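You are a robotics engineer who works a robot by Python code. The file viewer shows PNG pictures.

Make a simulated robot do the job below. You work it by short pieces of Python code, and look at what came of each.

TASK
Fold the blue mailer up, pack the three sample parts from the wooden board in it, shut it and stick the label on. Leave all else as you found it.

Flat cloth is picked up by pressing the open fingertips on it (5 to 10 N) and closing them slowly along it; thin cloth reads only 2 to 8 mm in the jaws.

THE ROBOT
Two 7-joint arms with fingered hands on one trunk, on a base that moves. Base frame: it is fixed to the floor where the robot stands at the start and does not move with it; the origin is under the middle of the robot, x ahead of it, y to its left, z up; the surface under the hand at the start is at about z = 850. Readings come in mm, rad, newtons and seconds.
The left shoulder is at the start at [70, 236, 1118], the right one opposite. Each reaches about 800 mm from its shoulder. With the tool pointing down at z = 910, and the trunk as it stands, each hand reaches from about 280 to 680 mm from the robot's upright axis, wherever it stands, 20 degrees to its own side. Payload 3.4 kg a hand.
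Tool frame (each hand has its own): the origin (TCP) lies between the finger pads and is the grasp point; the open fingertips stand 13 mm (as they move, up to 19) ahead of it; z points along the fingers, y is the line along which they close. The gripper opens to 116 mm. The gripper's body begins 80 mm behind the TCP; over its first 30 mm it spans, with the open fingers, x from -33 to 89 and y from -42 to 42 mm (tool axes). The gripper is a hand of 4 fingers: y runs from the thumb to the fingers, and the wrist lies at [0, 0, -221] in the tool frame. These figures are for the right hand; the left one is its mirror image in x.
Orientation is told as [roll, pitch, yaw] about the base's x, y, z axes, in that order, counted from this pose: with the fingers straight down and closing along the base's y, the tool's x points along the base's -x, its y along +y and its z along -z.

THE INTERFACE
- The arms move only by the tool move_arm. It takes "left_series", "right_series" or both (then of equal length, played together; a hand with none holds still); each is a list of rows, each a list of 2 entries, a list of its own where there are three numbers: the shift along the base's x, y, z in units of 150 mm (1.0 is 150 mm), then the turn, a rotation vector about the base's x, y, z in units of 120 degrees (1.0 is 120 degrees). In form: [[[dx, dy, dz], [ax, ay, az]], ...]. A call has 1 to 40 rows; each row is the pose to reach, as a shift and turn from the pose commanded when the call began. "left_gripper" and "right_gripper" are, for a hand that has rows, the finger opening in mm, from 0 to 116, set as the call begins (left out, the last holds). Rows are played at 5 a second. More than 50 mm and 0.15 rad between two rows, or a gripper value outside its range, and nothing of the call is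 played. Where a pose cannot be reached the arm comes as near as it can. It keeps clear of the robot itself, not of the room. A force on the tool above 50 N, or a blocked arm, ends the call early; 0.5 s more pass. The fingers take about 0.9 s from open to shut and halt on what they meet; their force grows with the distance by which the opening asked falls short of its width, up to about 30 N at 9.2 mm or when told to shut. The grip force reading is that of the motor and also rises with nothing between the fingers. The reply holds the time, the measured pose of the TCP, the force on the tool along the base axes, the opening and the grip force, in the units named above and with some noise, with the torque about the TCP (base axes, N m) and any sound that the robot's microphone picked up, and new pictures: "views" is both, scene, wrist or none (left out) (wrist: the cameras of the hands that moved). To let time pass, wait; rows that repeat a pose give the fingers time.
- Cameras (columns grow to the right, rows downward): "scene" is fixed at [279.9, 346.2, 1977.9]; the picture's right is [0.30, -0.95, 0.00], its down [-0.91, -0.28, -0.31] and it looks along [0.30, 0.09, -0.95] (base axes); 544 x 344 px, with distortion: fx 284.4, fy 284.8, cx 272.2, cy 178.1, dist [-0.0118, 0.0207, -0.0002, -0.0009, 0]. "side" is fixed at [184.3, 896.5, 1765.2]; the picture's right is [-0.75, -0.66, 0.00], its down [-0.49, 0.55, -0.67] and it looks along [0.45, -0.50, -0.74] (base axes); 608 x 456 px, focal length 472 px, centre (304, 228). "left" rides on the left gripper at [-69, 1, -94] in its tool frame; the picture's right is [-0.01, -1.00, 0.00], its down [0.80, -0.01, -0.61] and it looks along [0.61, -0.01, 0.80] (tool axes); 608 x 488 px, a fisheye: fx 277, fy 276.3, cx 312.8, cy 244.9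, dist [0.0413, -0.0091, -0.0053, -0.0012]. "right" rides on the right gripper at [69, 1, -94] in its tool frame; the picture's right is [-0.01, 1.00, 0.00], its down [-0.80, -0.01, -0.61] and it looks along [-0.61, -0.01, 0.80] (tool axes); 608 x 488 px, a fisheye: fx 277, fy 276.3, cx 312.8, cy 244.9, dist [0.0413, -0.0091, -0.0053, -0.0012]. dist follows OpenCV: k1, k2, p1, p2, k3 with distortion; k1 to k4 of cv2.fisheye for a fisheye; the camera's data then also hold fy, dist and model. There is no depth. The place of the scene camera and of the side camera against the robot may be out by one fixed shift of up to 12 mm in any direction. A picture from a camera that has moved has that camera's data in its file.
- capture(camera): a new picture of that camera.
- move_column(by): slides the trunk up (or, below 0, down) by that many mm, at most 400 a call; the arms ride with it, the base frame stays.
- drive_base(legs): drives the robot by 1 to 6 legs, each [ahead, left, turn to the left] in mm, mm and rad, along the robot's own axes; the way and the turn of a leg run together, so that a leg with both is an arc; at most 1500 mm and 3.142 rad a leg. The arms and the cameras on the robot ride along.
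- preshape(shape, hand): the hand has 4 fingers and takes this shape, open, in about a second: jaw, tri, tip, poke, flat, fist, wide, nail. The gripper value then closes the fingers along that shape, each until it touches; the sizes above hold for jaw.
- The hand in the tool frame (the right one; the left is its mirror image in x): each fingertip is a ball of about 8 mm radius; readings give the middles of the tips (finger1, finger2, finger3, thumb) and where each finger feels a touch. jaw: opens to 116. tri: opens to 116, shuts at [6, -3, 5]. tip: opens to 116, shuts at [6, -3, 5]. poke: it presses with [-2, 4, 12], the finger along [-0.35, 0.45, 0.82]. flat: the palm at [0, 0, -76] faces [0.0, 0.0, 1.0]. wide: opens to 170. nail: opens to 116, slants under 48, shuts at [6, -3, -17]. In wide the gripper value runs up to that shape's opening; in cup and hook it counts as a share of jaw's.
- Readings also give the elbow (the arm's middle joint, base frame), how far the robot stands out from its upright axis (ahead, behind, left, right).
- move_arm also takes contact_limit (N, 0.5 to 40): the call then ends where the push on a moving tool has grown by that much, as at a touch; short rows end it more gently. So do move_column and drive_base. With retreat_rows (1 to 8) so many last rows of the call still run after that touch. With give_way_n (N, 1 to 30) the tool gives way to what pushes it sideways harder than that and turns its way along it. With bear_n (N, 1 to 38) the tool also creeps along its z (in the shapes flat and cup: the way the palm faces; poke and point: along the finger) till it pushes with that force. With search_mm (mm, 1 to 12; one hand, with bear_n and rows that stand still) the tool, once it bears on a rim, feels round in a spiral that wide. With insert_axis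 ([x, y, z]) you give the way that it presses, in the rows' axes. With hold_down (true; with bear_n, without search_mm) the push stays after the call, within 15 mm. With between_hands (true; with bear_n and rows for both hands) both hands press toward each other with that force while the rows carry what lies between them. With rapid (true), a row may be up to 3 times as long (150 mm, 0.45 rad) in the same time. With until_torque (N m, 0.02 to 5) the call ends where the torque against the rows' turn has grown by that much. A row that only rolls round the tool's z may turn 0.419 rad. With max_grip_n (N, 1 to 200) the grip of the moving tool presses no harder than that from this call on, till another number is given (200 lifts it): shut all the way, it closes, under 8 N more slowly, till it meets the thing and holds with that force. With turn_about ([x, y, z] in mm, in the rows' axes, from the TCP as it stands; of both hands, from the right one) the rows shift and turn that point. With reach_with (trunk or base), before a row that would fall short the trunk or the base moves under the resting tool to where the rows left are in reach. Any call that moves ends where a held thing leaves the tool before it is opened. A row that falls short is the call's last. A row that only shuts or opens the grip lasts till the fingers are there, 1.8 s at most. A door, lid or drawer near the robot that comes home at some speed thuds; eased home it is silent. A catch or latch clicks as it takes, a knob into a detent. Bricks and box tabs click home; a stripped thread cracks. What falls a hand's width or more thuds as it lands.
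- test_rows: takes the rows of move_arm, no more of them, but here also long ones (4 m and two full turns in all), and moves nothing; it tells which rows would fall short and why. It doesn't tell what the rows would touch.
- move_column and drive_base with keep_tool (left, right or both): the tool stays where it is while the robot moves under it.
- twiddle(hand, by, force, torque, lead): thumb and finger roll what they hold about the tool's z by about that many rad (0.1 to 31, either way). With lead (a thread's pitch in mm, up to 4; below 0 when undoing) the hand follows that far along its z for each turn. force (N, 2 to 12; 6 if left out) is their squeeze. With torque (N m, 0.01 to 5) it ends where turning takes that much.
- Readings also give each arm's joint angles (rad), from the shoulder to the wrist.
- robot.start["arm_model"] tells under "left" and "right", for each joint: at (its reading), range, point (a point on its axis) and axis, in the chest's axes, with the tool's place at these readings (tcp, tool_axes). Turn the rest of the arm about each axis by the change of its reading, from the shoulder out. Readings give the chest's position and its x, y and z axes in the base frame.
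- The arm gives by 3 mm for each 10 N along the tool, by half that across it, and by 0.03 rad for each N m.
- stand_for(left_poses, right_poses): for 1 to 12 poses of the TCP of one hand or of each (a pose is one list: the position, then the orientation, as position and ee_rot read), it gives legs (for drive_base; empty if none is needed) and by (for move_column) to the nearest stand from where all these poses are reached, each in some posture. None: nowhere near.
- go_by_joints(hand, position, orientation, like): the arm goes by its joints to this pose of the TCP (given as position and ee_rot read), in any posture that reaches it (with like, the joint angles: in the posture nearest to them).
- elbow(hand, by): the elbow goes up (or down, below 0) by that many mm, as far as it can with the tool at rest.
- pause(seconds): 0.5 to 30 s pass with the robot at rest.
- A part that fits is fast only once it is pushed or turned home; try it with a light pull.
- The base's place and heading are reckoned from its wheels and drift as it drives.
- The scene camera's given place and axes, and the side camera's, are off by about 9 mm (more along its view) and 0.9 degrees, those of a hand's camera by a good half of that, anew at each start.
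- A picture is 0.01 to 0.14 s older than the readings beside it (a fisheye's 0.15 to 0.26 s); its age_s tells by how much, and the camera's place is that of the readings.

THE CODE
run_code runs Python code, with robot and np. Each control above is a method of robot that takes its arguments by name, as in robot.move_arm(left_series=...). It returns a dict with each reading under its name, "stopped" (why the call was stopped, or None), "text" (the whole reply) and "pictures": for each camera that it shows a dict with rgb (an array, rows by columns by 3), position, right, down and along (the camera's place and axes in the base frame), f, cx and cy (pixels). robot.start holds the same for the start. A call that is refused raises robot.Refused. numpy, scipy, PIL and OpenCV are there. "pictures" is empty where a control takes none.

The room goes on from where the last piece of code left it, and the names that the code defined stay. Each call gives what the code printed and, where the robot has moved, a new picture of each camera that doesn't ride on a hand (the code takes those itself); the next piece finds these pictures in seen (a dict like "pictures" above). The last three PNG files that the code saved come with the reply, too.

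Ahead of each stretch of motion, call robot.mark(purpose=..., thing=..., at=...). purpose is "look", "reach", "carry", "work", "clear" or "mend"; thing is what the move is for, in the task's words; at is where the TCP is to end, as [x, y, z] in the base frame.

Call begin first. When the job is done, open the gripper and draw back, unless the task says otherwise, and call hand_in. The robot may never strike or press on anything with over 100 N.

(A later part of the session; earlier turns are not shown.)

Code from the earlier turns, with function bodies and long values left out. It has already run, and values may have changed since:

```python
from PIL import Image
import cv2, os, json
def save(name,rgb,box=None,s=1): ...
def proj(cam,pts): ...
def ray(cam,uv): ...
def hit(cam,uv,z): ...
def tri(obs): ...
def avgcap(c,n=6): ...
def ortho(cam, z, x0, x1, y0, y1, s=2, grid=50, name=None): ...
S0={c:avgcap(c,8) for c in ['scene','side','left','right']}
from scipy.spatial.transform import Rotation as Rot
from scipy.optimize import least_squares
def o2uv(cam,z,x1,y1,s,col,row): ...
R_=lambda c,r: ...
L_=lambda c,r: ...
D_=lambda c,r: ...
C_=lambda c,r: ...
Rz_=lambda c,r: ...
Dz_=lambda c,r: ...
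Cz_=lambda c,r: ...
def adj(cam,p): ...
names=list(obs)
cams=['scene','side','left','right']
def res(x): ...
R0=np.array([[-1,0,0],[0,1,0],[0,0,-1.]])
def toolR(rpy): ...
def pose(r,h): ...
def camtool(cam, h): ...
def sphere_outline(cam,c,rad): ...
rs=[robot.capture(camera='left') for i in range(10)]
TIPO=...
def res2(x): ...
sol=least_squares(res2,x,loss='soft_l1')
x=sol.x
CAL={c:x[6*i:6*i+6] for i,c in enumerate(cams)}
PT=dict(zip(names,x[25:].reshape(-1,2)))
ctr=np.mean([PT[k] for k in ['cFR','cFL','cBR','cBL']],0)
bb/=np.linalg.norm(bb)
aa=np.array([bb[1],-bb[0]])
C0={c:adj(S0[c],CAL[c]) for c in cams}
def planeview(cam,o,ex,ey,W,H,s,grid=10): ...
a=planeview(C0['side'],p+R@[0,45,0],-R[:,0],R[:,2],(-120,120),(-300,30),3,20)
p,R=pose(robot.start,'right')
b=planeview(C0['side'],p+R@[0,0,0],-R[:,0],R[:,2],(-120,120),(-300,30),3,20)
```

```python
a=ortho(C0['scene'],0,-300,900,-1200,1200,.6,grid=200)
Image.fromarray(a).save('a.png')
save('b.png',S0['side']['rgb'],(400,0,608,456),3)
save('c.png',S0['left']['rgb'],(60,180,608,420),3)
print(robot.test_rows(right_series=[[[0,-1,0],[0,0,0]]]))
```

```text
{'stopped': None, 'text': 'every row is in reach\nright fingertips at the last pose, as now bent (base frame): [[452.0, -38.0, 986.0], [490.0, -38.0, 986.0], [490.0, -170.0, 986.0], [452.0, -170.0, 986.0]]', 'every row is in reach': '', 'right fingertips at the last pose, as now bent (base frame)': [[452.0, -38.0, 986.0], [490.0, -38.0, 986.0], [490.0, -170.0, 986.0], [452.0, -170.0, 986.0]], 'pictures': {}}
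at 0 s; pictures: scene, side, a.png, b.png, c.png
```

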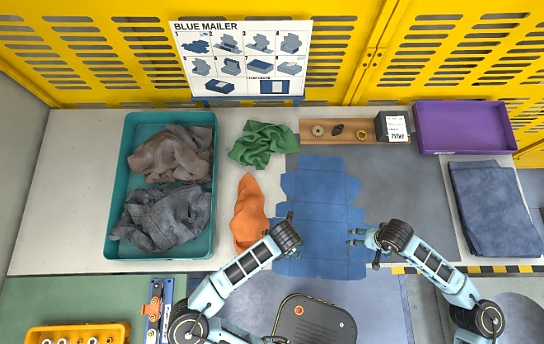

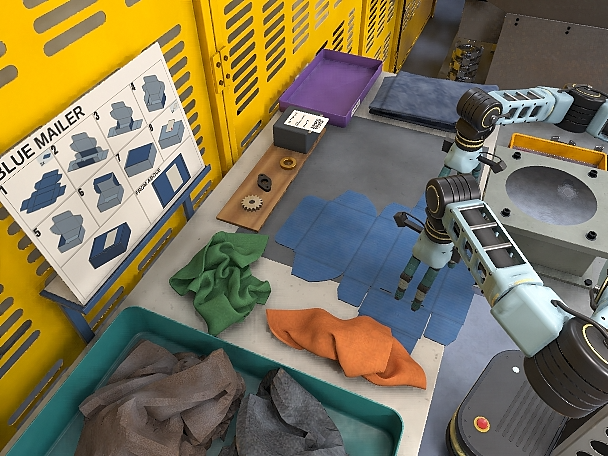

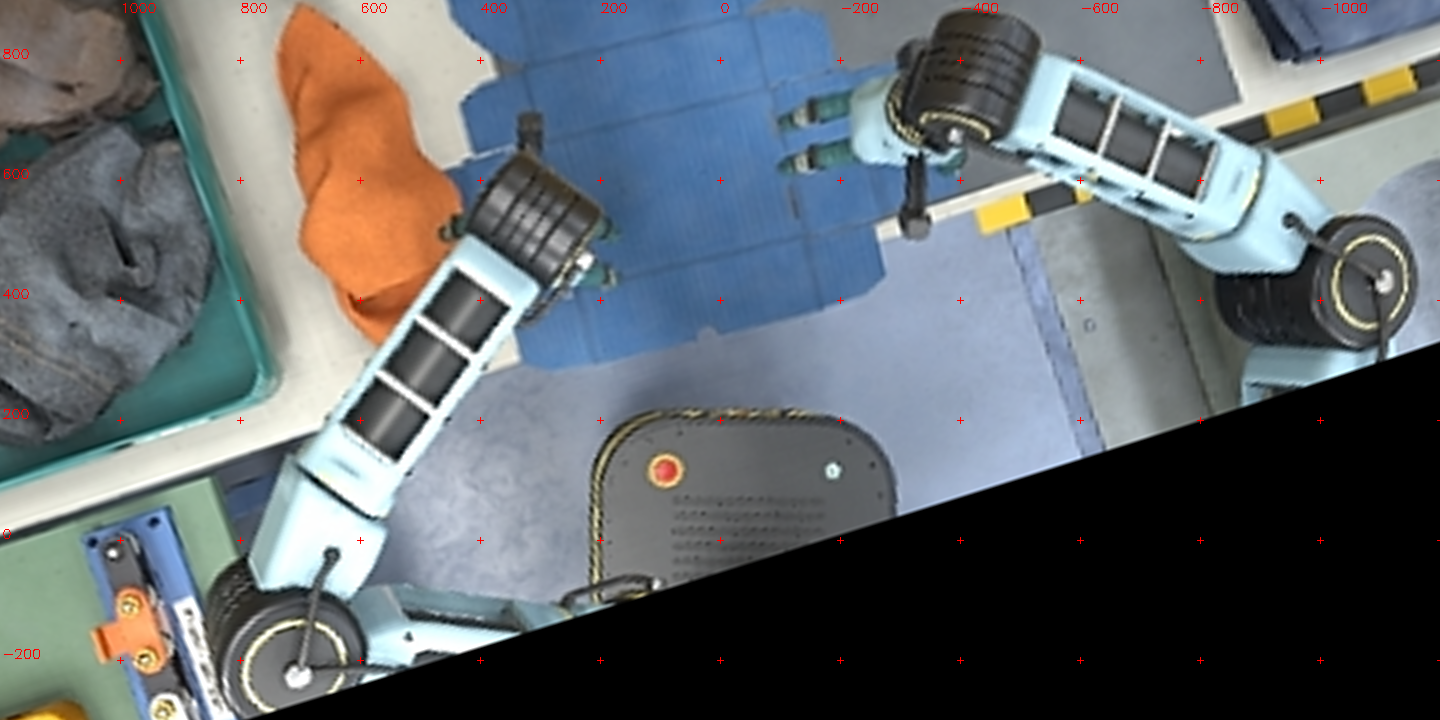

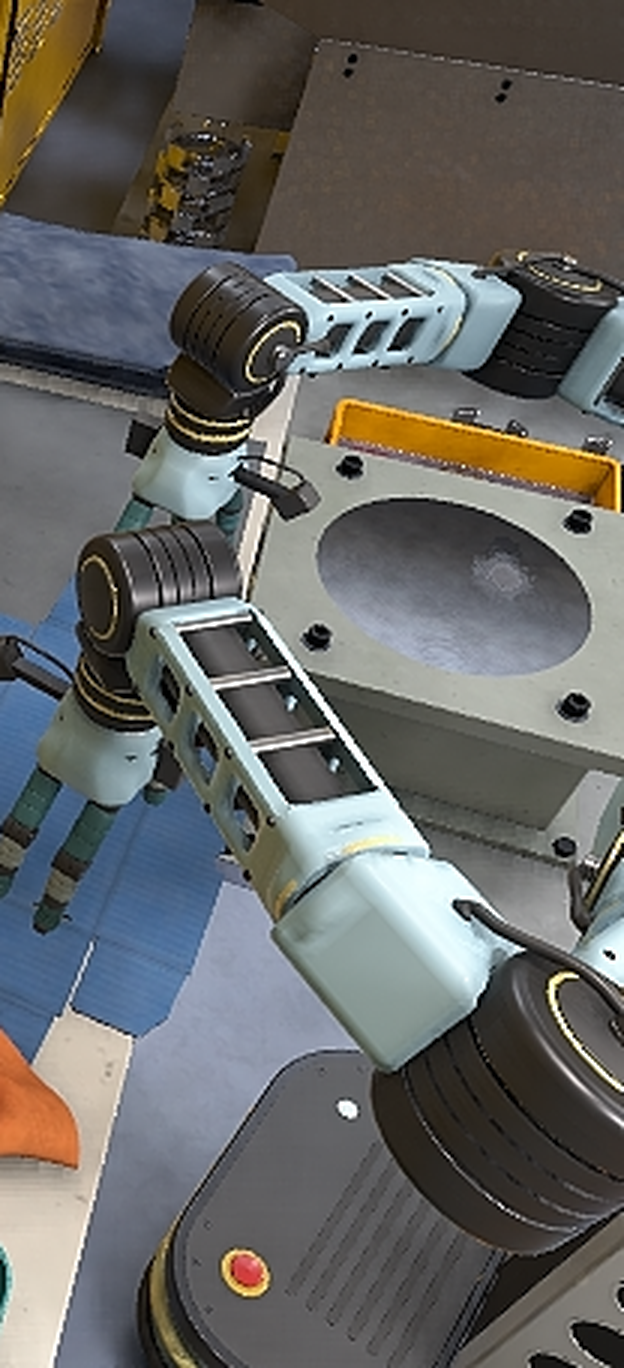

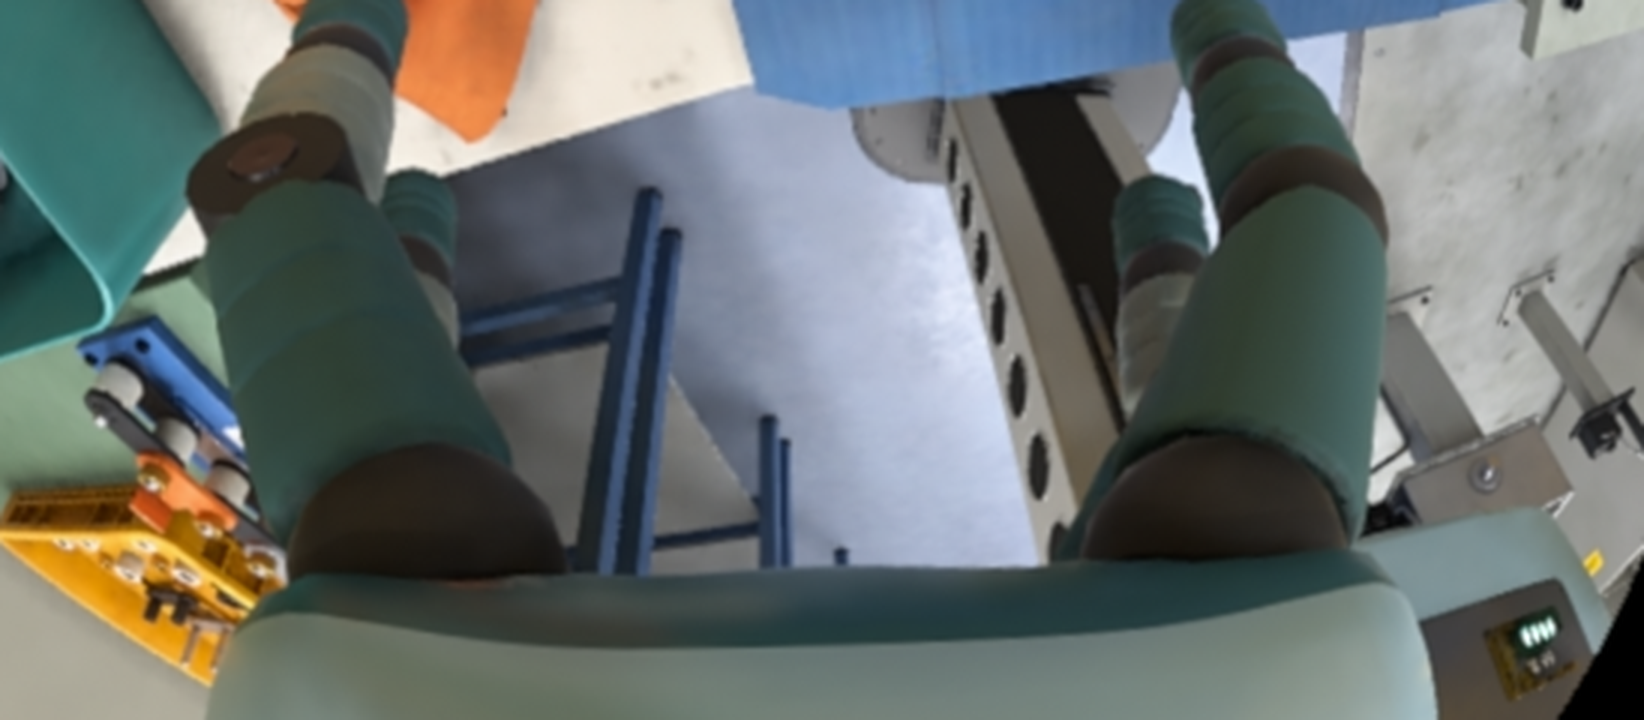

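```python
lib = r'''
import numpy as np, cv2
from PIL import Image
from scipy.spatial.transform import Rotation as Rot, Slerp
from scipy.optimize import least_squares
A=lambda *a:np.array(a,float)
def unit(v): v=np.asarray(v,float); return v/np.linalg.norm(v)
def Rz(d): return Rot.from_euler('z',d,degrees=True).as_matrix()
def Rx(d): return Rot.from_euler('x',d,degrees=True).as_matrix()
def Ry(d): return Rot.from_euler('y',d,degrees=True).as_matrix()
def rpy(R): return Rot.from_matrix(R@R0.T).as_euler('xyz')
def ori(h,z,cam):
    # tool z along z, camera side as near to cam as can be
    z=unit(z); c=np.asarray(cam,float); c=unit(c-(c@z)*z); x=c if h=='right' else -c
    return np.stack([x,np.cross(z,x),z],1)
class Frame:
    def __init__(s,o,deg): s.o=np.array(o,float); s.deg=deg; s.R=Rz(deg)
    def p(s,*v): v=np.asarray(v[0] if len(v)==1 else v,float); return s.o+v@s.R.T
    def inv(s,p): return (np.asarray(p,float)-s.o)@s.R
    def P(s,pos,R): return (s.p(pos),s.R@R)
    def I(s,P): return (s.inv(P[0]),s.R.T@P[1])
def ang(Ra,Rb): return np.linalg.norm(Rot.from_matrix(Ra@Rb.T).as_rotvec())
def lerp(P,Q,t):
    v=Rot.from_matrix(Q[1]@P[1].T).as_rotvec()
    return (P[0]+(Q[0]-P[0])*t,Rot.from_rotvec(v*t).as_matrix()@P[1])
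def path(start,wps,step=40,rstep=.13,n=None,smooth=0.0):
    # rows through waypoints; smooth rounds the corners (share of a segment)
    W=[start]+list(wps)
    if smooth and len(W)>2:
        V=[W[0]]
        for i in range(1,len(W)-1):
            a=lerp(W[i],W[i-1],smooth); b=lerp(W[i],W[i+1],smooth)
            for t in np.linspace(0,1,7): V.append(lerp(lerp(a,W[i],t),lerp(W[i],b,t),t))
        W=V+[W[-1]]
    c=np.r_[0,np.cumsum([max(np.linalg.norm(W[i+1][0]-W[i][0])/step,ang(W[i+1][1],W[i][1])/rstep,1e-6) for i in range(len(W)-1)])]
    N=max(1,int(np.ceil(c[-1]-1e-3))); 
    if n: N=max(N,n)
    out=[]
    for s in np.linspace(0,c[-1],N+1)[1:]:
        i=min(np.searchsorted(c,s,'left')-1,len(W)-2); i=max(i,0)
        out.append(lerp(W[i],W[i+1],(s-c[i])/(c[i+1]-c[i])))
    return out
def rows(start,L):
    return [[((p-start[0])/150).tolist(),(Rot.from_matrix(R@start[1].T).as_rotvec()/np.radians(120)).tolist()] for p,R in L]
AM=robot.start['arm_model']
def fk(h,q):
    m=AM[h]; R=np.eye(3); t=np.zeros(3); pts=[]
    for i in range(7):
        p=np.array(m['point'][i]); pts.append(R@p+t)
        Ri=Rot.from_rotvec(unit(m['axis'][i])*(q[i]-m['at'][i])).as_matrix()
        t=t+R@(p-Ri@p); R=R@Ri
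    return R@np.array(m['tcp'])+t,R@np.array(m['tool_axes']).T,pts
def ik(h,P,chest,q0,w=.02):
    p=chest.inv(P[0]); R=chest.R.T@P[1]; rg=np.array(AM[h]['range']); q0=np.clip(q0,rg[:,0]+.03,rg[:,1]-.03)
    def f(q):
        a,B,_=fk(h,q); return np.r_[(a-p)/10,Rot.from_matrix(B@R.T).as_rotvec()*20,w*(q-q0)*10]
    s=least_squares(f,q0,bounds=(rg[:,0]+.02,rg[:,1]-.02),max_nfev=60)
    a,B,pts=fk(h,s.x)
    return s.x,np.linalg.norm(a-p),ang(B,R),chest.p(pts[3])
def ikpath(h,L,chest,q0,show=1):
    q=np.array(q0,float); out=[]
    for i,P in enumerate(L):
        q,e,er,el=ik(h,P,chest,q); out.append(q)
        if show and (i%show==0 or i==len(L)-1): print(i,np.round(q,2),round(e,1),round(er,3),np.round(el))
    return out
'''
open('lib1.py','w').write(lib); exec(lib)
T=Frame([0,0,850],18.6)
print(T.inv([455.07,192,850]))
CH=Frame(T.p(20,-90,269+60),18.6)
B=Frame(T.p(436,-95,0),18.6)
qR=robot.start['right_joint angles']; qL=robot.start['left_joint angles']
s0=(CH.p(468,45,-130),CH.R@R0)
c,s=np.cos,np.sin; rad=np.radians
def dirv(az,pitch): return A(c(rad(pitch))*c(rad(az)),c(rad(pitch))*s(rad(az)),-s(rad(pitch)))
for nm,W in [('front',[B.P([-150,-50,0],ori('right',dirv(40,35),[0,-1,0])),B.P([-60,-50,50],ori('right',dirv(40,35),[0,-1,0]))]),
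 ('ear',[B.P([102,-230,60],ori('right',dirv(90,30),[-1,0,0]))]),
 ('side',[B.P([0,-300,70],ori('right',dirv(90,25),[-1,0,0])),B.P([0,-125,90],ori('right',dirv(90,0),[-1,0,0])),B.P([0,-108,35],ori('right',dirv(90,90),[-1,0,0]))])]:
    print(nm); ikpath('right',path(s0,W,100,.4),CH,qR,2)
s0=(CH.p(373,326,-111),CH.R@R0)
ikpath('left',path(s0,[B.P([70,130,12],ori('left',[0,0,-1],[0,1,0])),B.P([20,0,12],ori('left',[0,0,-1],[0,1,0])),B.P([-10,20,12],ori('left',dirv(-30,60),[0,1,0]))],100,.4),CH,qL)
```

```text
[492.541  36.823   0.   ]
front
0 [ 1.56  0.21 -1.41  1.7  -1.75  1.73  2.75] 0.0 0.0 [ 455. -222. 1182.]
2 [ 1.53  0.43 -1.71  2.34 -2.25  1.56  2.63] 0.0 0.0 [ 462. -284. 1165.]
4 [ 1.81 -0.03 -2.46  2.49 -2.84  1.49  2.98] 25.8 0.107 [ 435. -171. 1221.]
6 [ 2.21 -0.08 -2.55  2.49 -2.84  1.12  2.97] 25.9 0.224 [ 395. -173. 1321.]
ear
0 [ 1.41  0.45 -1.23  1.6  -1.59  1.61  2.7 ] 0.0 0.0 [ 460. -290. 1149.]
2 [ 0.96  0.93 -0.97  1.55 -1.22  1.29  1.99] 0.0 0.0 [ 403. -426. 1088.]
3 [ 0.8   0.89 -0.84  1.16 -0.97  1.42  1.55] 0.0 0.0 [ 392. -424. 1062.]
side
0 [ 1.38  0.56 -1.2   1.76 -1.57  1.6   2.74] 0.0 0.0 [ 457. -321. 1144.]
2 [ 0.87  1.32 -1.03  1.82 -0.94  1.16  1.82] 0.0 0.0 [ 345. -503. 1131.]
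4 [ 0.58  1.24 -1.01  1.59 -0.38  1.21  1.24] 0.0 0.0 [ 338. -496. 1093.]
6 [ 0.75  1.18 -1.11  1.85 -0.76  0.9   1.64] 0.0 0.0 [ 357. -482. 1094.]
8 [ 1.14  0.95 -1.32  2.01 -1.64  1.26  2.57] 0.0 0.0 [ 412. -425. 1109.]
9 [ 1.27  0.69 -1.47  1.93 -1.82  1.57  2.8 ] 0.0 0.0 [ 444. -356. 1114.]
0 [-0.43  2.2   0.44  2.09 -1.09  1.24 -0.48] 0.0 0.0 [  59.  397. 1325.]
1 [-0.66  2.45  0.5   2.   -1.05  1.02 -0.03] 0.0 0.0 [ 130.  370. 1337.]
2 [-0.98  2.55  0.7   1.85 -1.17  1.    0.49] 0.0 0.0 [ 190.  362. 1295.]
3 [-1.13  2.55  0.78  1.83 -1.32  0.88  0.96] 25.9 0.113 [ 205.  366. 1263.]
4 [-1.13  2.55  0.84  1.99 -1.42  0.78  1.22] 57.9 0.23 [ 205.  365. 1264.]
5 [-1.13  2.55  0.86  2.13 -1.65  0.68  1.47] 68.7 0.239 [ 205.  364. 1265.]
6 [-1.13  2.55  0.75  2.3  -2.35  0.63  2.  ] 44.0 0.132 [ 205.  366. 1262.]
at 0 s; pictures: none, as the robot has not moved
```

```python
Cnow=Frame(robot.start['chest position'],0)
def tst(h,W,CHp,start=None,step=140,rstep=.4):
    st=start or pose(robot.start,h)
    L=[Cnow.P(*CHp.I(P)) for P in W]
    r=robot.test_rows(**{h+'_series':rows(st,L)})
    print(r['text'])
for dz,n0 in [(0,20),(80,20),(0,0)]:
    CH=Frame(T.p(n0,-90,269+dz),18.6); print('--',dz,n0)
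    Rh=ori('left',[0,0,-1],[0,1,0])
    tst('left',[B.P([75,130,40],Rh),B.P([75,130,12],Rh),B.P([20,0,12],Rh),B.P([-10,20,12],ori('left',dirv(-30,60),[0,1,0]))],CH)
    cm=[-1,0,0]
    tst('right',[B.P([-130,-200,100],ori('right',dirv(70,40),cm)),B.P([-200,-100,-50],ori('right',dirv(70,-10),cm)),B.P([-125,-20,-50],ori('right',dirv(70,-10),cm)),B.P([-100,-20,40],ori('right',dirv(70,10),cm)),B.P([-55,-20,50],ori('right',dirv(70,25),cm)),B.P([-130,-200,100],ori('right',dirv(80,25),cm)),
       B.P([102,-170,65],ori('right',dirv(90,30),cm)),B.P([0,-260,65],ori('right',dirv(90,25),cm)),B.P([0,-125,90],ori('right',dirv(90,0),cm)),B.P([0,-108,35],ori('right',dirv(90,90),cm))],CH)
```

```text
-- 0 20
left hand would fall short: row 1, 2, 3, 4 (row 1: joint 1, 2 at its end (1 is at the shoulder); short by 16.0 mm and 0.087 rad; another posture of the arm reaches the last pose; with reach_with the robot looks for a place from which the rows are in reach)
left fingertips at the last pose, as now bent (base frame): [[354.0, 34.0, 825.0], [349.0, -3.0, 834.0], [468.0, -3.0, 893.0], [472.0, 33.0, 884.0]]
right hand would fall short: row 1, 2, 3, 4 (row 1: joint 4 at its end (1 is at the shoulder); short by 95.0 mm and 0.262 rad; another posture of the arm reaches the last pose; with reach_with the robot looks for a place from which the rows are in reach)
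right fingertips at the last pose, as now bent (base frame): [[400.0, -46.0, 882.0], [438.0, -46.0, 882.0], [438.0, -178.0, 881.0], [400.0, -178.0, 881.0]]
-- 80 20
left hand would fall short: row 1, 2, 3, 4 (row 1: joint 1, 2 at its end (1 is at the shoulder); short by 48.0 mm and 0.227 rad; another posture of the arm reaches the last pose; with reach_with the robot looks for a place from which the rows are in reach)
left fingertips at the last pose, as now bent (base frame): [[354.0, 34.0, 745.0], [349.0, -3.0, 754.0], [468.0, -3.0, 813.0], [472.0, 33.0, 804.0]]
right hand would fall short: row 1, 2 (row 1: joint 4 at its end (1 is at the shoulder); short by 100.0 mm and 0.262 rad; another posture of the arm reaches the last pose; with reach_with the robot looks for a place from which the rows are in reach)
right fingertips at the last pose, as now bent (base frame): [[400.0, -46.0, 802.0], [438.0, -46.0, 802.0], [438.0, -178.0, 801.0], [400.0, -178.0, 801.0]]
-- 0 0
left hand would fall short: row 1, 2, 3, 4 (row 1: joint 1, 2 at its end (1 is at the shoulder); short by 30.0 mm and 0.157 rad; another posture of the arm reaches the last pose; with reach_with the robot looks for a place from which the rows are in reach)
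left fingertips at the last pose, as now bent (base frame): [[374.0, 34.0, 825.0], [369.0, -3.0, 834.0], [488.0, -3.0, 893.0], [492.0, 33.0, 884.0]]
right hand would fall short: row 1, 2 (row 1: joint 4 at its end (1 is at the shoulder); short by 71.0 mm and 0.209 rad; another posture of the arm reaches the last pose; with reach_with the robot looks for a place from which the rows are in reach)
right fingertips at the last pose, as now bent (base frame): [[420.0, -46.0, 882.0], [458.0, -46.0, 882.0], [458.0, -178.0, 881.0], [420.0, -178.0, 881.0]]
at 0 s; pictures: scene, side
```

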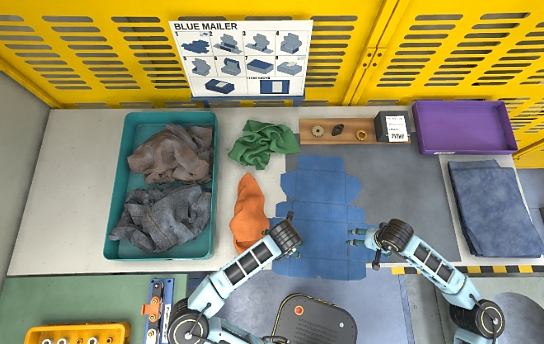

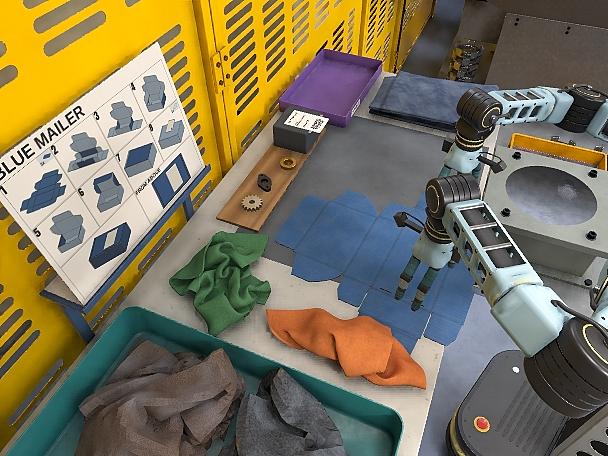

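```python
for q4 in [0.1,.5,1,1.5,2,2.3,2.5]:
    q=list(qR); q[3]=q4; p,R,pts=fk('right',q); print(q4,round(np.linalg.norm(pts[5]-pts[1])),end='; ')
print()
def postures(h,P,CH,n=40,seed=0):
    rg=np.array(AM[h]['range']); rs=np.random.RandomState(seed); out=[]
    for i in range(n):
        q,e,er,el=ik(h,P,CH,rg[:,0]+rs.rand(7)*(rg[:,1]-rg[:,0]),w=.002)
        if e<1 and er<.01: out.append((np.min(np.minimum(q-rg[:,0],rg[:,1]-q)),q,CH.inv(el)))
    out.sort(key=lambda o:o[2][2]); return out
CH=Frame(T.p(20,-90,269+40),18.6)
for P in [B.P([75,130,40],Rh),B.P([20,0,12],Rh)]:
    print('left')
    for m,q,el in postures('left',P,CH,30): print(round(m,2),q.round(2),el.round())
for P in [B.P([-125,-20,-50],ori('right',dirv(70,-10),cm)),B.P([-55,-20,50],ori('right',dirv(70,25),cm))]:
    print('right')
    for m,q,el in postures('right',P,CH,24): print(round(m,2),q.round(2),el.round())
```

```text
0.1 579; 0.5 573; 1 534; 1.5 462; 2 361; 2.3 289; 2.5 238; 
left
0.02 [ 0.86  0.38 -0.77  1.62  0.88 -1.99 -2.33] [ 279.  317. -154.]
0.19 [ 1.06  0.52 -1.05  1.62 -2.01  1.81  0.93] [ 292.  348. -109.]
0.21 [ 1.08  0.53 -1.09  1.62  1.16 -1.79 -2.2 ] [ 294.  350. -104.]
0.27 [ 1.15  0.56 -1.18  1.62 -1.92  1.74  0.96] [297. 357. -88.]
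0.28 [ 1.17  0.56 -1.2   1.62 -1.9   1.73  0.97] [297. 358. -86.]
0.3 [ 1.2   0.57 -1.24  1.62  1.26 -1.7  -2.17] [299. 359. -80.]
0.51 [ 1.48  0.61 -1.6   1.62 -1.65  1.49  1.02] [307. 367. -22.]
0.64 [ 1.73  0.57 -1.92  1.62 -1.44  1.3   1.01] [311. 358.  30.]
left
0.02 [ 0.8   0.08 -0.91  1.59  0.72 -1.99 -2.1 ] [ 276.  233. -179.]
0.12 [ 0.92  0.16 -1.07  1.59  0.9  -1.89 -1.99] [ 295.  254. -153.]
0.22 [ 1.05  0.22 -1.21  1.59 -2.09  1.79  1.22] [ 309.  267. -127.]
0.25 [ 1.08  0.23 -1.25  1.59  1.09 -1.76 -1.91] [ 313.  270. -118.]
0.33 [ 1.17  0.25 -1.35  1.59 -1.95  1.68  1.27] [321. 276. -98.]
0.37 [ 1.22  0.26 -1.41  1.59 -1.9   1.64  1.28] [324. 278. -87.]
0.43 [ 1.3   0.27 -1.49  1.59  1.31 -1.58 -1.84] [329. 280. -70.]
0.49 [ 1.37  0.27 -1.57  1.59 -1.76  1.51  1.32] [333. 281. -53.]
0.54 [ 1.42  0.27 -1.64  1.59 -1.71  1.47  1.33] [335. 281. -40.]
0.59 [ 1.72  0.2  -1.97  1.59 -1.42  1.2   1.32] [339. 264.  30.]
right
0.48 [-0.54  0.08 -0.08  1.7   1.95 -1.24 -2.02] [ -48. -257. -249.]
0.35 [-0.55 -0.05  0.02  1.7   1.83 -1.35 -1.98] [ -49. -224. -249.]
0.52 [-0.54  0.12 -0.12  1.7   2.   -1.2  -2.04] [ -47. -267. -249.]
0.63 [-0.49  0.32 -0.29  1.7   2.23 -1.04 -2.15] [ -32. -317. -244.]
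0.43 [-0.43  0.47 -0.44  1.7   2.43 -0.94 -2.26] [ -13. -350. -238.]
0.02 [ 2.79  2.54  2.54  1.7   2.65 -0.87 -2.4 ] [   9. -378. -230.]
0.81 [-0.25  0.7  -0.77  1.7  -0.27  0.82  0.59] [  34. -398. -221.]
0.81 [-0.2   0.73 -0.83  1.7  -0.2   0.81  0.53] [  43. -404. -218.]
0.81 [ 0.1   0.86 -1.24  1.7   0.23  0.82  0.23] [  96. -426. -198.]
0.02 [ 0.15  0.87 -1.31  1.7  -2.84 -0.82 -2.96] [ 105. -428. -195.]
0.02 [ 0.15  0.87 -1.31  1.7  -2.84 -0.82 -2.96] [ 105. -428. -195.]
0.02 [ 0.15  0.87 -1.31  1.7  -2.84 -0.82 -2.96] [ 105. -428. -195.]
0.02 [ 0.15  0.87 -1.31  1.7  -2.84 -0.82 -2.96] [ 105. -428. -195.]
0.02 [ 0.15  0.87 -1.31  1.7  -2.84 -0.82 -2.96] [ 105. -428. -195.]
0.02 [ 0.18  0.87 -1.35  1.7  -2.81 -0.83 -2.98] [ 109. -429. -193.]
0.02 [ 0.18  0.87 -1.35  1.7  -2.81 -0.83 -2.98] [ 109. -429. -193.]
0.6 [ 0.66  0.85 -1.96  1.7   0.8   0.98 -0.15] [ 182. -425. -166.]
0.02 [ 1.06  0.6  -2.55  1.7  -1.9  -1.29  2.79] [ 262. -378. -135.]
right
0.18 [-0.31  0.16 -0.14  2.34  1.02 -1.29 -1.06] [  12. -277. -267.]
0.18 [-0.12  0.75 -0.43  2.34  1.19 -0.79 -0.77] [  68. -415. -211.]
0.18 [ 0.03  0.93 -0.6   2.34 -1.93  0.61  2.47] [  96. -446. -177.]
0.18 [ 0.18  1.03 -0.77  2.34  1.21 -0.5  -0.58] [ 116. -462. -152.]
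0.18 [ 0.24  1.06 -0.84  2.34 -1.94  0.46  2.59] [ 123. -466. -143.]
0.16 [ 0.71  1.17 -1.34  2.34 -2.06  0.26  2.84] [ 159. -479.  -96.]
0.02 [ 1.13  1.17 -1.78  2.34 -2.43  0.14 -2.98] [ 184. -479.  -62.]
0.02 [ 1.13  1.17 -1.78  2.34 -2.43  0.14 -2.98] [ 184. -479.  -62.]
0.02 [ 1.13  1.17 -1.78  2.34 -2.43  0.14 -2.98] [ 184. -479.  -62.]
0.02 [ 1.13  1.17 -1.78  2.34 -2.43  0.14 -2.98] [ 184. -479.  -62.]
0.02 [ 1.13  1.17 -1.78  2.34 -2.43  0.14 -2.98] [ 184. -479.  -62.]
0.02 [ 1.13  1.17 -1.78  2.34 -2.43  0.14 -2.98] [ 184. -479.  -62.]
0.18 [ 1.41  1.13 -2.07  2.34 -0.11 -0.11  1.04] [ 203. -474.  -36.]
0.02 [-1.13  2.42  0.41  2.34 -1.21 -0.49  2.44] [ 271. -410.   67.]
at 0 s; pictures: none, as the robot has not moved
```

```python
LOG=[]
def show(r):
    print('t',r.get('time'),'stopped:',r['stopped'])
    for h in ['left','right']:
        if h+'_position' in r: print(' ',h,r[h+'_position'],r[h+'_ee_rot'],'F',r[h+'_contact_force'],'T',r[h+'_torque'],'w',r[h+'_width'],'g',r[h+'_grip_force'])
robot.mark(purpose='reach',thing='blue mailer',at=[440,380,1078])
r=robot.move_column(by=70); show(r)
r=robot.drive_base(legs=[[26,-82.7,0.3246]]); print(r['text'])
S1={c:avgcap(c,4) for c in ['left','right']}; r1=r
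for h in ['left','right']:
    p,R=pose(r,h); cam=S1[h]; print('cam in tool',R.T@(cam['position']-p),R.T@cam['right'],R.T@cam['along'])
ortho(adj(S1['left'],CAL['left']),852.3,250,650,50,650,2,name='a.png')
ortho(adj(S1['right'],CAL['right']),852.3,250,850,-120,480,2,name='b.png')
```

```text
t 1.5 stopped: None
  left [376.2, 329.2, 1077.6] [-0.004, 0.001, 0.001] F [-0.1, 0.6, 0.3] T [0.02, 0.0, 0.02] w 115.9 g 0.1
  right [472.4, 45.9, 1060.1] [-0.002, 0.0, -0.001] F [0.5, 0.4, -0.6] T [0.05, 0.03, -0.02] w 115.9 g 0.0
time: 3.0
left_position: [290.9, 357.4, 1078.1]
left_ee_rot: [-0.004, 0.003, 0.326]
left_contact_force: [-0.8, 0.0, -0.3]
left_torque: [-0.02, 0.02, -0.01]
left_width: 115.9
left_grip_force: 0.1
left_shape: jaw
left_fingertips: [[-19.2, 65.6, 5.4], [18.9, 66.2, 5.1], [18.7, -66.1, 4.6], [-18.7, -66.6, 5.4]]
left_joint angles: [-0.145, 1.962, 0.367, 2.103, -1.134, 1.543, -0.942]
left_elbow: [-8.3, 419.8, 1298.8]
right_position: [471.4, 120.2, 1059.1]
right_ee_rot: [-0.004, 0.0, 0.325]
right_contact_force: [-0.4, 0.4, -0.2]
right_torque: [0.0, -0.03, -0.01]
right_width: 115.9
right_grip_force: 0.1
right_shape: jaw
right_fingertips: [[18.8, 66.1, 5.4], [-18.8, 65.8, 5.3], [-19.2, -65.9, 4.7], [19.6, -66.7, 5.0]]
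right_joint angles: [1.618, 0.047, -1.325, 1.274, -1.6, 1.822, 2.8]
right_elbow: [438.3, -176.4, 1208.0]
trunk travel left (down, up): [-695.0, 245.0]
robot x, y, heading: [39.9, -75.5, 0.33]
stands out: [518.0, 263.0, 564.0, 293.0]
chest position: [39.8, -73.8, 1188.7]
chest axes: [[0.9478, 0.3188, -0.0026], [-0.3188, 0.9478, -0.0024], [0.0017, 0.0031, 1.0]]
cam in tool [-68.399  -1.113 -94.502] [-0.009 -1.     0.002] [ 0.605 -0.004  0.797]
cam in tool [ 69.536   0.566 -96.703] [-0.009  1.     0.   ] [-0.607 -0.005  0.795]
at 3 s; pictures: scene, side, a.png, b.png
```

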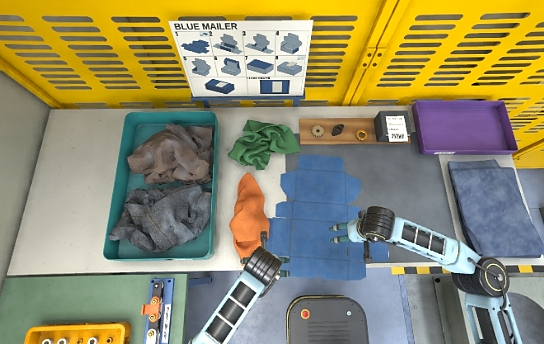

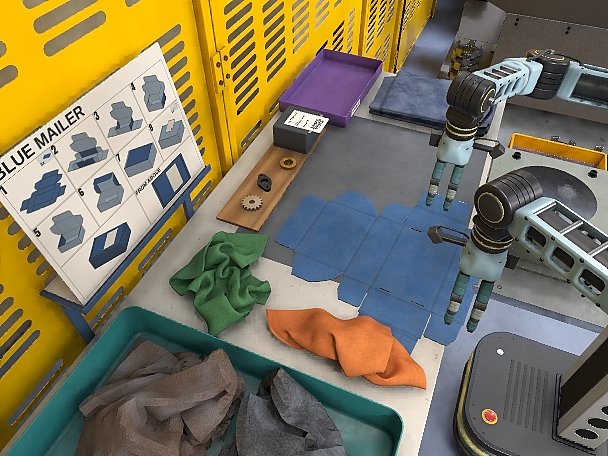

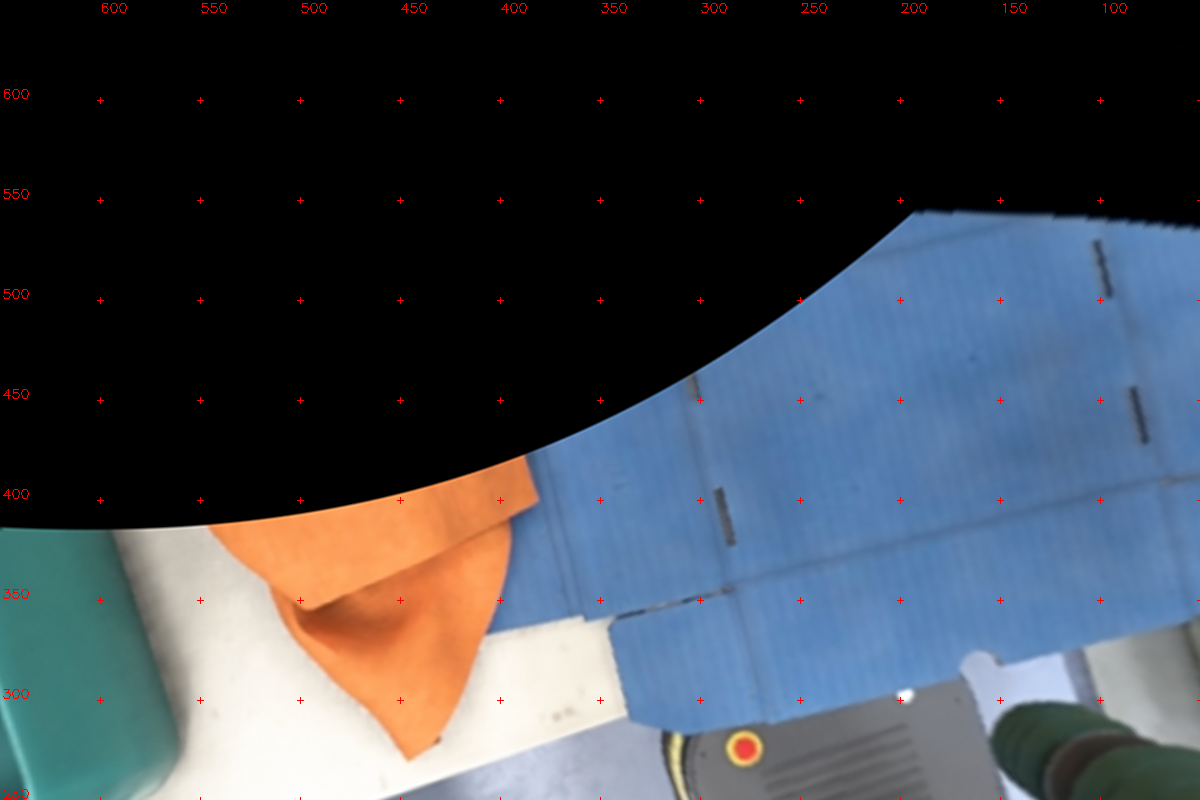

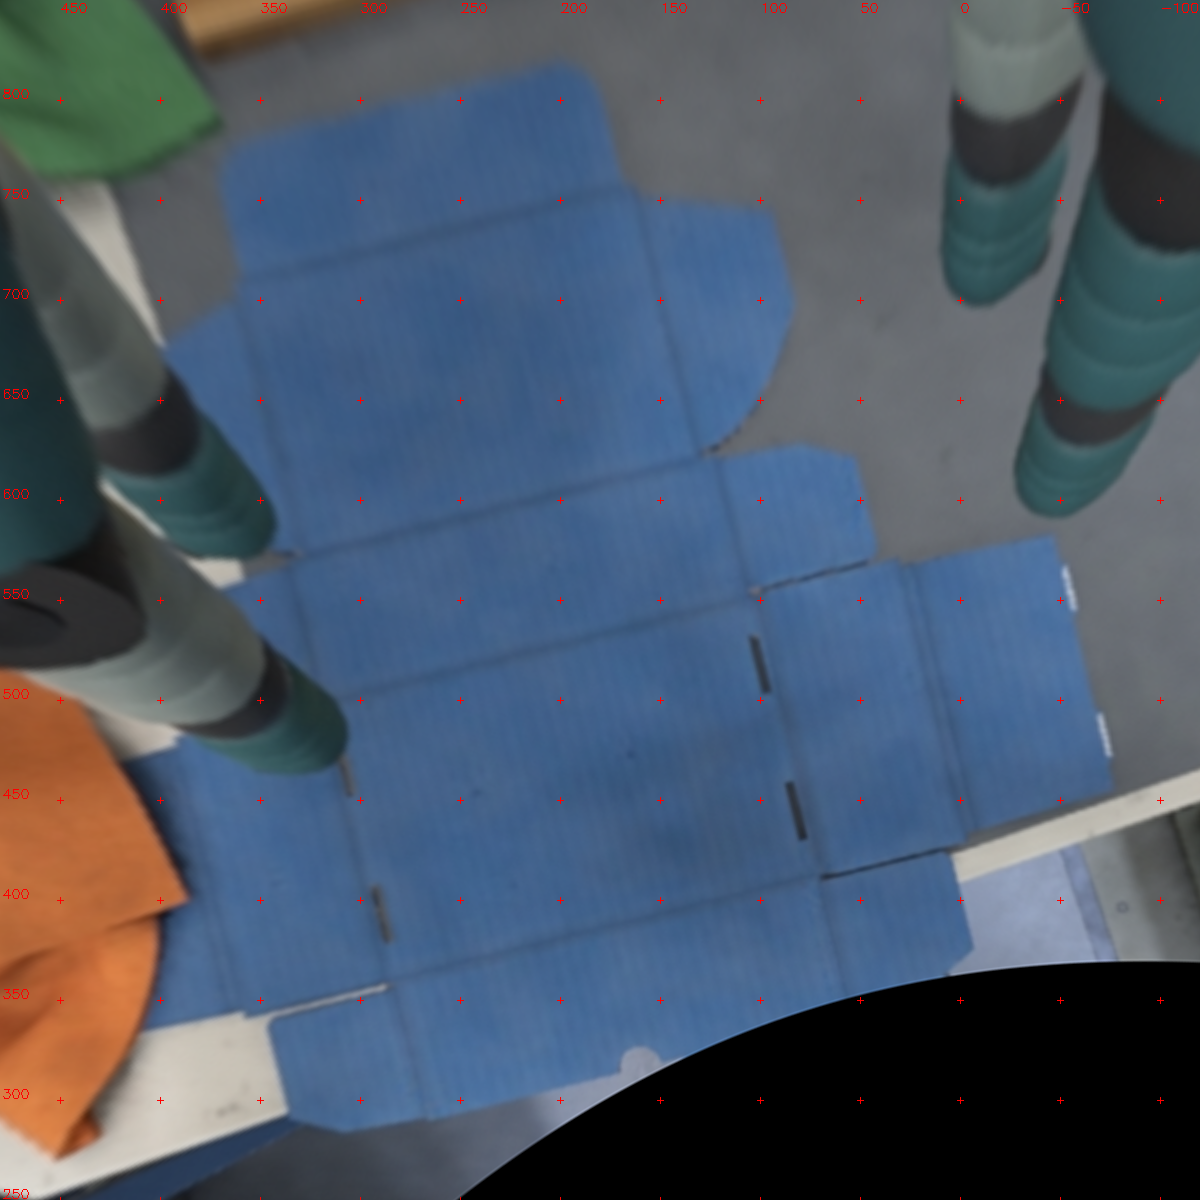

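```python
lib2 = r'''
def hand_spheres(h,w=0):
    y=w/2+8; S=[]
    b=A(26,-78); d=A(y,-14); D=np.linalg.norm(d-b); u=(d-b)/D
    al=min(50,(2500-729+D*D)/(2*D)); k=b+al*u+np.sqrt(max(2500-al*al,0))*A(u[1],-u[0])
    ch=[(b,12),(b+(k-b)/3,11.5),(b+(k-b)*2/3,11),(k,11),((k+d)/2,10),(d,9),(A(y,-4),8.5),(A(y,5),8)]
    for sx in (-19,19):
        for sy in (-1,1):
            for j,(c,r) in enumerate(ch): S.append([sx,sy*c[0],c[1],r,j])
    for z in (-93,-110,-125):
        for sx in (-18,0,18):
            for sy in (-27,0,27): S.append([sx,sy,z,15,10])
    for z in (-145,-165,-185): S.append([0,0,z,36,11])
    S.append([0,0,-221,55,12])
    for x in (45,60): S.append([x,0,-113,10,13])
    S.append([74,0,-104,18,13]); S.append([-44,0,-118,16,14])
    S=np.array(S,float)
    if h=='left': S[:,0]*=-1
    return S
def hs(h,P,w=0):
    S=hand_spheres(h,w); return P[0]+S[:,:3]@P[1].T,S[:,3],S[:,4]
TH=2.6
def box_panels(q):
    g=lambda k:q.get(k,0.)
    out={}; fr={}
    def child(F,o,d,deg):
        # F=(origin,R) of parent in flat coords; hinge through o, panel extends along d
        ax=np.cross(A(d[0],d[1],0),A(0,0,1)); Rr=Rot.from_rotvec(ax*np.radians(deg)).as_matrix(); o=A(o[0],o[1],0)
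        return (F[0]+F[1]@(o-Rr@o),F[1]@Rr)
    def put(n,F,pts): fr[n]=F; out[n]=F[0]+np.c_[np.array(pts,float),np.zeros(len(pts))]@F[1].T
    F0=(A(0,0,TH/2),np.eye(3)); put('base',F0,[(-73.2,-113.5),(73.2,-113.5),(73.2,113.5),(-73.2,113.5)])
    Ff=child(F0,(-73.2,0),(-1,0),g('F')); put('F',Ff,[(-73.2,-110.7),(-73.2,110.7),(-143,110.7),(-143,-110.7)])
    Fb=child(F0,(73.2,0),(1,0),g('B')); put('B',Fb,[(73.2,-110.7),(146,-110.7),(146,110.7),(73.2,110.7)])
    Fl=child(Fb,(146,0),(1,0),g('lid')); put('lid',Fl,[(146,-102.5),(285.2,-102.5),(285.2,102.5),(146,102.5)])
    Fk=child(Fl,(285.2,0),(1,0),g('tuck')); put('tuck',Fk,[(285.2,-97.5),(340,-97.5),(348,-92),(351,-82),(351,82),(348,92),(340,97.5),(285.2,97.5)])
    for n,s in (('L',1),('R',-1)):
        put('eF'+n,child(Ff,(0,s*110.7),(0,s),g('eF'+n)),[(-75,s*110.7),(-75,s*172),(-78,s*177),(-126,s*177),(-140,s*152),(-140,s*110.7)])
        put('eB'+n,child(Fb,(0,s*110.7),(0,s),g('eB'+n)),[(75,s*110.7),(75,s*172),(78,s*177),(126,s*177),(140,s*152),(140,s*110.7)])
        Fo=child(F0,(0,s*113.5),(0,s),g('o'+n)); put('o'+n,Fo,[(-72,s*113.5),(72,s*113.5),(72,s*186.8),(-72,s*186.8)])
        Fs=child(Fo,(0,s*186.8),(0,s),g('s'+n)); put('s'+n,Fs,[(-68,s*186.8),(68,s*186.8),(68,s*193.3),(-68,s*193.3)])
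        Fi=child(Fs,(0,s*193.3),(0,s),g('i'+n)); put('i'+n,Fi,[(-68,s*193.3),(68,s*193.3),(65.5,s*263.5),(-65.5,s*263.5)])
        for m,sa in (('a',-1),('b',1)): put('t'+m+n,Fi,[(sa*27,s*263.5),(sa*49.4,s*263.5),(sa*49.4,s*266.8),(sa*27,s*266.8)])
        put('d'+n,child(Fl,(0,s*102.5),(0,s),g('d'+n)),[(148,s*102.5),(152,s*116),(166,s*137),(185,s*153),(207,s*166),(256,s*166),(279,s*102.5)])
    return out
def poly_dist(C,poly):
    n=unit(np.cross(poly[1]-poly[0],poly[-1]-poly[0])+np.cross(poly[2]-poly[1],poly[0]-poly[1])); ctr=poly.mean(0)
    h=(C-poly[0])@n; ins=np.ones(len(C),bool); best=np.full(len(C),1e9)
    for i in range(len(poly)):
        a,b=poly[i],poly[(i+1)%len(poly)]; e=b-a; m=np.cross(n,e); m*=np.sign(m@(ctr-a))
        ins&=(C-a)@m>=0; t=np.clip((C-a)@e/(e@e),0,1); best=np.minimum(best,np.linalg.norm(C-a-t[:,None]*e,axis=1))
    return np.where(ins,np.abs(h),best)
def clear(h,P,w,q,Bf,only=None):
    C,r,tag=hs(h,P,w); Cb=Bf.inv(C); o={}
    for n,pl in box_panels(q).items():
        if n[0]=='t' and n!='tuck': continue
        if only and n not in only: continue
        d=poly_dist(Cb,pl)-r-TH/2; i=d.argmin(); o[n]=(round(d[i],1),int(tag[i]))
    return o
def table_clear(h,P,w):
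    C,r,tag=hs(h,P,w); Ct=T.inv(C); dn=np.maximum(NEDGE-Ct[:,0],0); dz=np.maximum(Ct[:,2],0)
    d=np.hypot(dn,dz)-r; i=d.argmin(); return round(d[i],1),int(tag[i])
def hands_clear(PL,wl,PR,wr):
    a,ra,_=hs('left',PL,wl); b,rb,_=hs('right',PR,wr)
    return round((np.linalg.norm(a[:,None]-b[None],axis=2)-ra[:,None]-rb[None]).min(),1)
NEDGE=386
def overlay(cam,q,Bf,s=2,box=None,hands=None,col=(255,255,0),skip=()):
    im=cv2.resize(cam['rgb'],None,fx=s,fy=s,interpolation=cv2.INTER_CUBIC)
    for n,pl in box_panels(q).items():
        if n in skip: continue
        pts=np.concatenate([np.linspace(pl[i],pl[(i+1)%len(pl)],12) for i in range(len(pl))])
        uv=proj(cam,Bf.p(pts))
        for a,b in zip(uv[:-1],uv[1:]):
            if np.abs(a).max()<2000 and np.abs(b).max()<2000: cv2.line(im,tuple(np.int32((a+.5)*s)),tuple(np.int32((b+.5)*s)),col,1,cv2.LINE_AA)
    for h,P,w in hands or []:
        C,r,tag=hs(h,P,w)
        for c,rr in zip(C,r):
            if np.linalg.norm(c-cam['position'])>rr*2.5:
                uv=sphere_outline(cam,c,rr)
                if np.abs(uv).max()<2000: cv2.polylines(im,[np.int32((uv+.5)*s)],True,(255,0,0),1)
    if box: im=im[int(box[1]*s):int(box[3]*s),int(box[0]*s):int(box[2]*s)]
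    return im
def sv(name,im): Image.fromarray(im).save(name)
def cap(c,n=3): return adj(avgcap(c,n),CAL[c])
def dirv(az,pitch): return A(np.cos(np.radians(pitch))*np.cos(np.radians(az)),np.cos(np.radians(pitch))*np.sin(np.radians(az)),-np.sin(np.radians(pitch)))
CMD={}; LAST={}
def note(r):
    LAST.clear(); LAST.update(r); return r
def meas(h): return pose(LAST,h)
def play(L=None,Rr=None,quiet=False,**kw):
    D={h:list(v) for h,v in (('left',L),('right',Rr)) if v}
    n=max(len(v) for v in D.values()); assert n<=40,n
    for h in D: D[h]+= [D[h][-1]]*(n-len(D[h])); kw[h+'_series']=rows(CMD[h],D[h])
    r=note(robot.move_arm(**kw)); LOG.append(r)
    for h in D: CMD[h]=D[h][-1] if not r['stopped'] else pose(r,h)
    if not quiet: brief(r)
    return r
def test(L=None,Rr=None):
    D={h:list(v) for h,v in (('left',L),('right',Rr)) if v}; n=max(len(v) for v in D.values()); kw={}
    for h in D: D[h]+= [D[h][-1]]*(n-len(D[h])); kw[h+'_series']=rows(CMD[h],D[h])
    t=robot.test_rows(**kw)['text']; print(n,'rows:','\n'.join(l for l in t.split('\n') if 'fingertips at' not in l))
KNOWN=('time','position','ee_rot','contact_force','torque','width','grip_force','shape','fingertips','joint angles','elbow','trunk travel','robot x','stands out','chest')
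def brief(r,Bf=None):
    Bf=Bf or B
    print('t',r.get('time'),'stopped:',r['stopped'],[l for l in r['text'].split('\n') if not any(l.replace('left_','').replace('right_','').startswith(k) for k in KNOWN)])
    for h in ['left','right']:
        p,R=pose(r,h); print(' ',h,'box pos',Bf.inv(p).round(1),'err',(Bf.R.T@(p-CMD[h][0])).round(1),round(ang(R,CMD[h][1]),3),'F',(Bf.R.T@r[h+'_contact_force']).round(1),'T',(Bf.R.T@r[h+'_torque']).round(2),'w',r[h+'_width'],'g',r[h+'_grip_force'])
def wr(P): return P[0]-221*P[1][:,2]
'''
open('lib2.py','w').write(lib2); exec(lib2)
note(r1); CMD['left']=meas('left'); CMD['right']=meas('right')
B0=Frame([455.07,192,850],13.55)
sv('a.png',overlay(adj(S1['right'],CAL['right']),{},B0,2,hands=[('right',meas('right'),116)]))
sv('b.png',overlay(cap('side'),{},B0,4,(260,70,608,380),hands=[('right',meas('right'),116),('left',meas('left'),116)]))
CH=Frame(r1['chest position'],18.6)
B=Frame(T.p(436,-95,0),18.6)
W=[B.P([-60,-70,130],ori('right',dirv(70,55),cm)),B.P([-190,-100,25],ori('right',dirv(70,15),cm)),B.P([-200,-70,-48],ori('right',dirv(70,-10),cm))]
LR=path(CMD['right'],W,45,.14,smooth=.45)
for P in LR: print(B.inv(P[0]).round(),round(np.linalg.norm(wr(P)-CH.p(67,-238,0))),table_clear('right',P,0),min(clear('right',P,0,{},B0).values()),hands_clear(CMD['left'],116,P,0))
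test(Rr=LR)
```

```text
[ 25.  30. 191.] 440 (np.float64(176.6), 7) (np.float64(174.0), 7) 200.9
[  0.   1. 174.] 379 (np.float64(157.2), 7) (np.float64(154.6), 7) 232.3
[-24. -27. 156.] 323 (np.float64(137.9), 7) (np.float64(135.3), 7) 266.0
[-49. -49. 137.] 277 (np.float64(119.4), 7) (np.float64(116.8), 7) 294.2
[-74. -66. 118.] 242 (np.float64(104.4), 7) (np.float64(101.1), 7) 319.8
[-99. -78.  99.] 223 (np.float64(88.9), 7) (np.float64(91.2), 7) 343.3
[-124.  -85.   79.] 220 (np.float64(82.1), 7) (np.float64(83.3), 7) 364.5
[-148.  -90.   58.] 233 (np.float64(85.6), 7) (np.float64(81.0), 7) 383.5
[-168.  -93.   38.] 262 (np.float64(95.5), 7) (np.float64(85.6), 7) 399.2
[-185.  -93.   17.] 299 (np.float64(107.4), 7) (np.float64(92.8), 7) 413.0
[-194.  -88.   -4.] 343 (np.float64(116.0), 7) (np.float64(95.8), 7) 422.4
[-197.  -79.  -26.] 389 (np.float64(119.4), 7) (np.float64(96.9), 7) 428.6
[-200.  -70.  -48.] 435 (np.float64(122.4), 7) (np.float64(102.5), 7) 435.4
13 rows: right hand would fall short: row 6, 7, 8, 9, 10, 11, 12 (row 6: joint 4 at its end (1 is at the shoulder); short by 28.0 mm and 0.105 rad; another posture of the arm reaches the last pose; with reach_with the robot looks for a place from which the rows are in reach)
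at 3 s; pictures: scene, side, a.png, b.png
```

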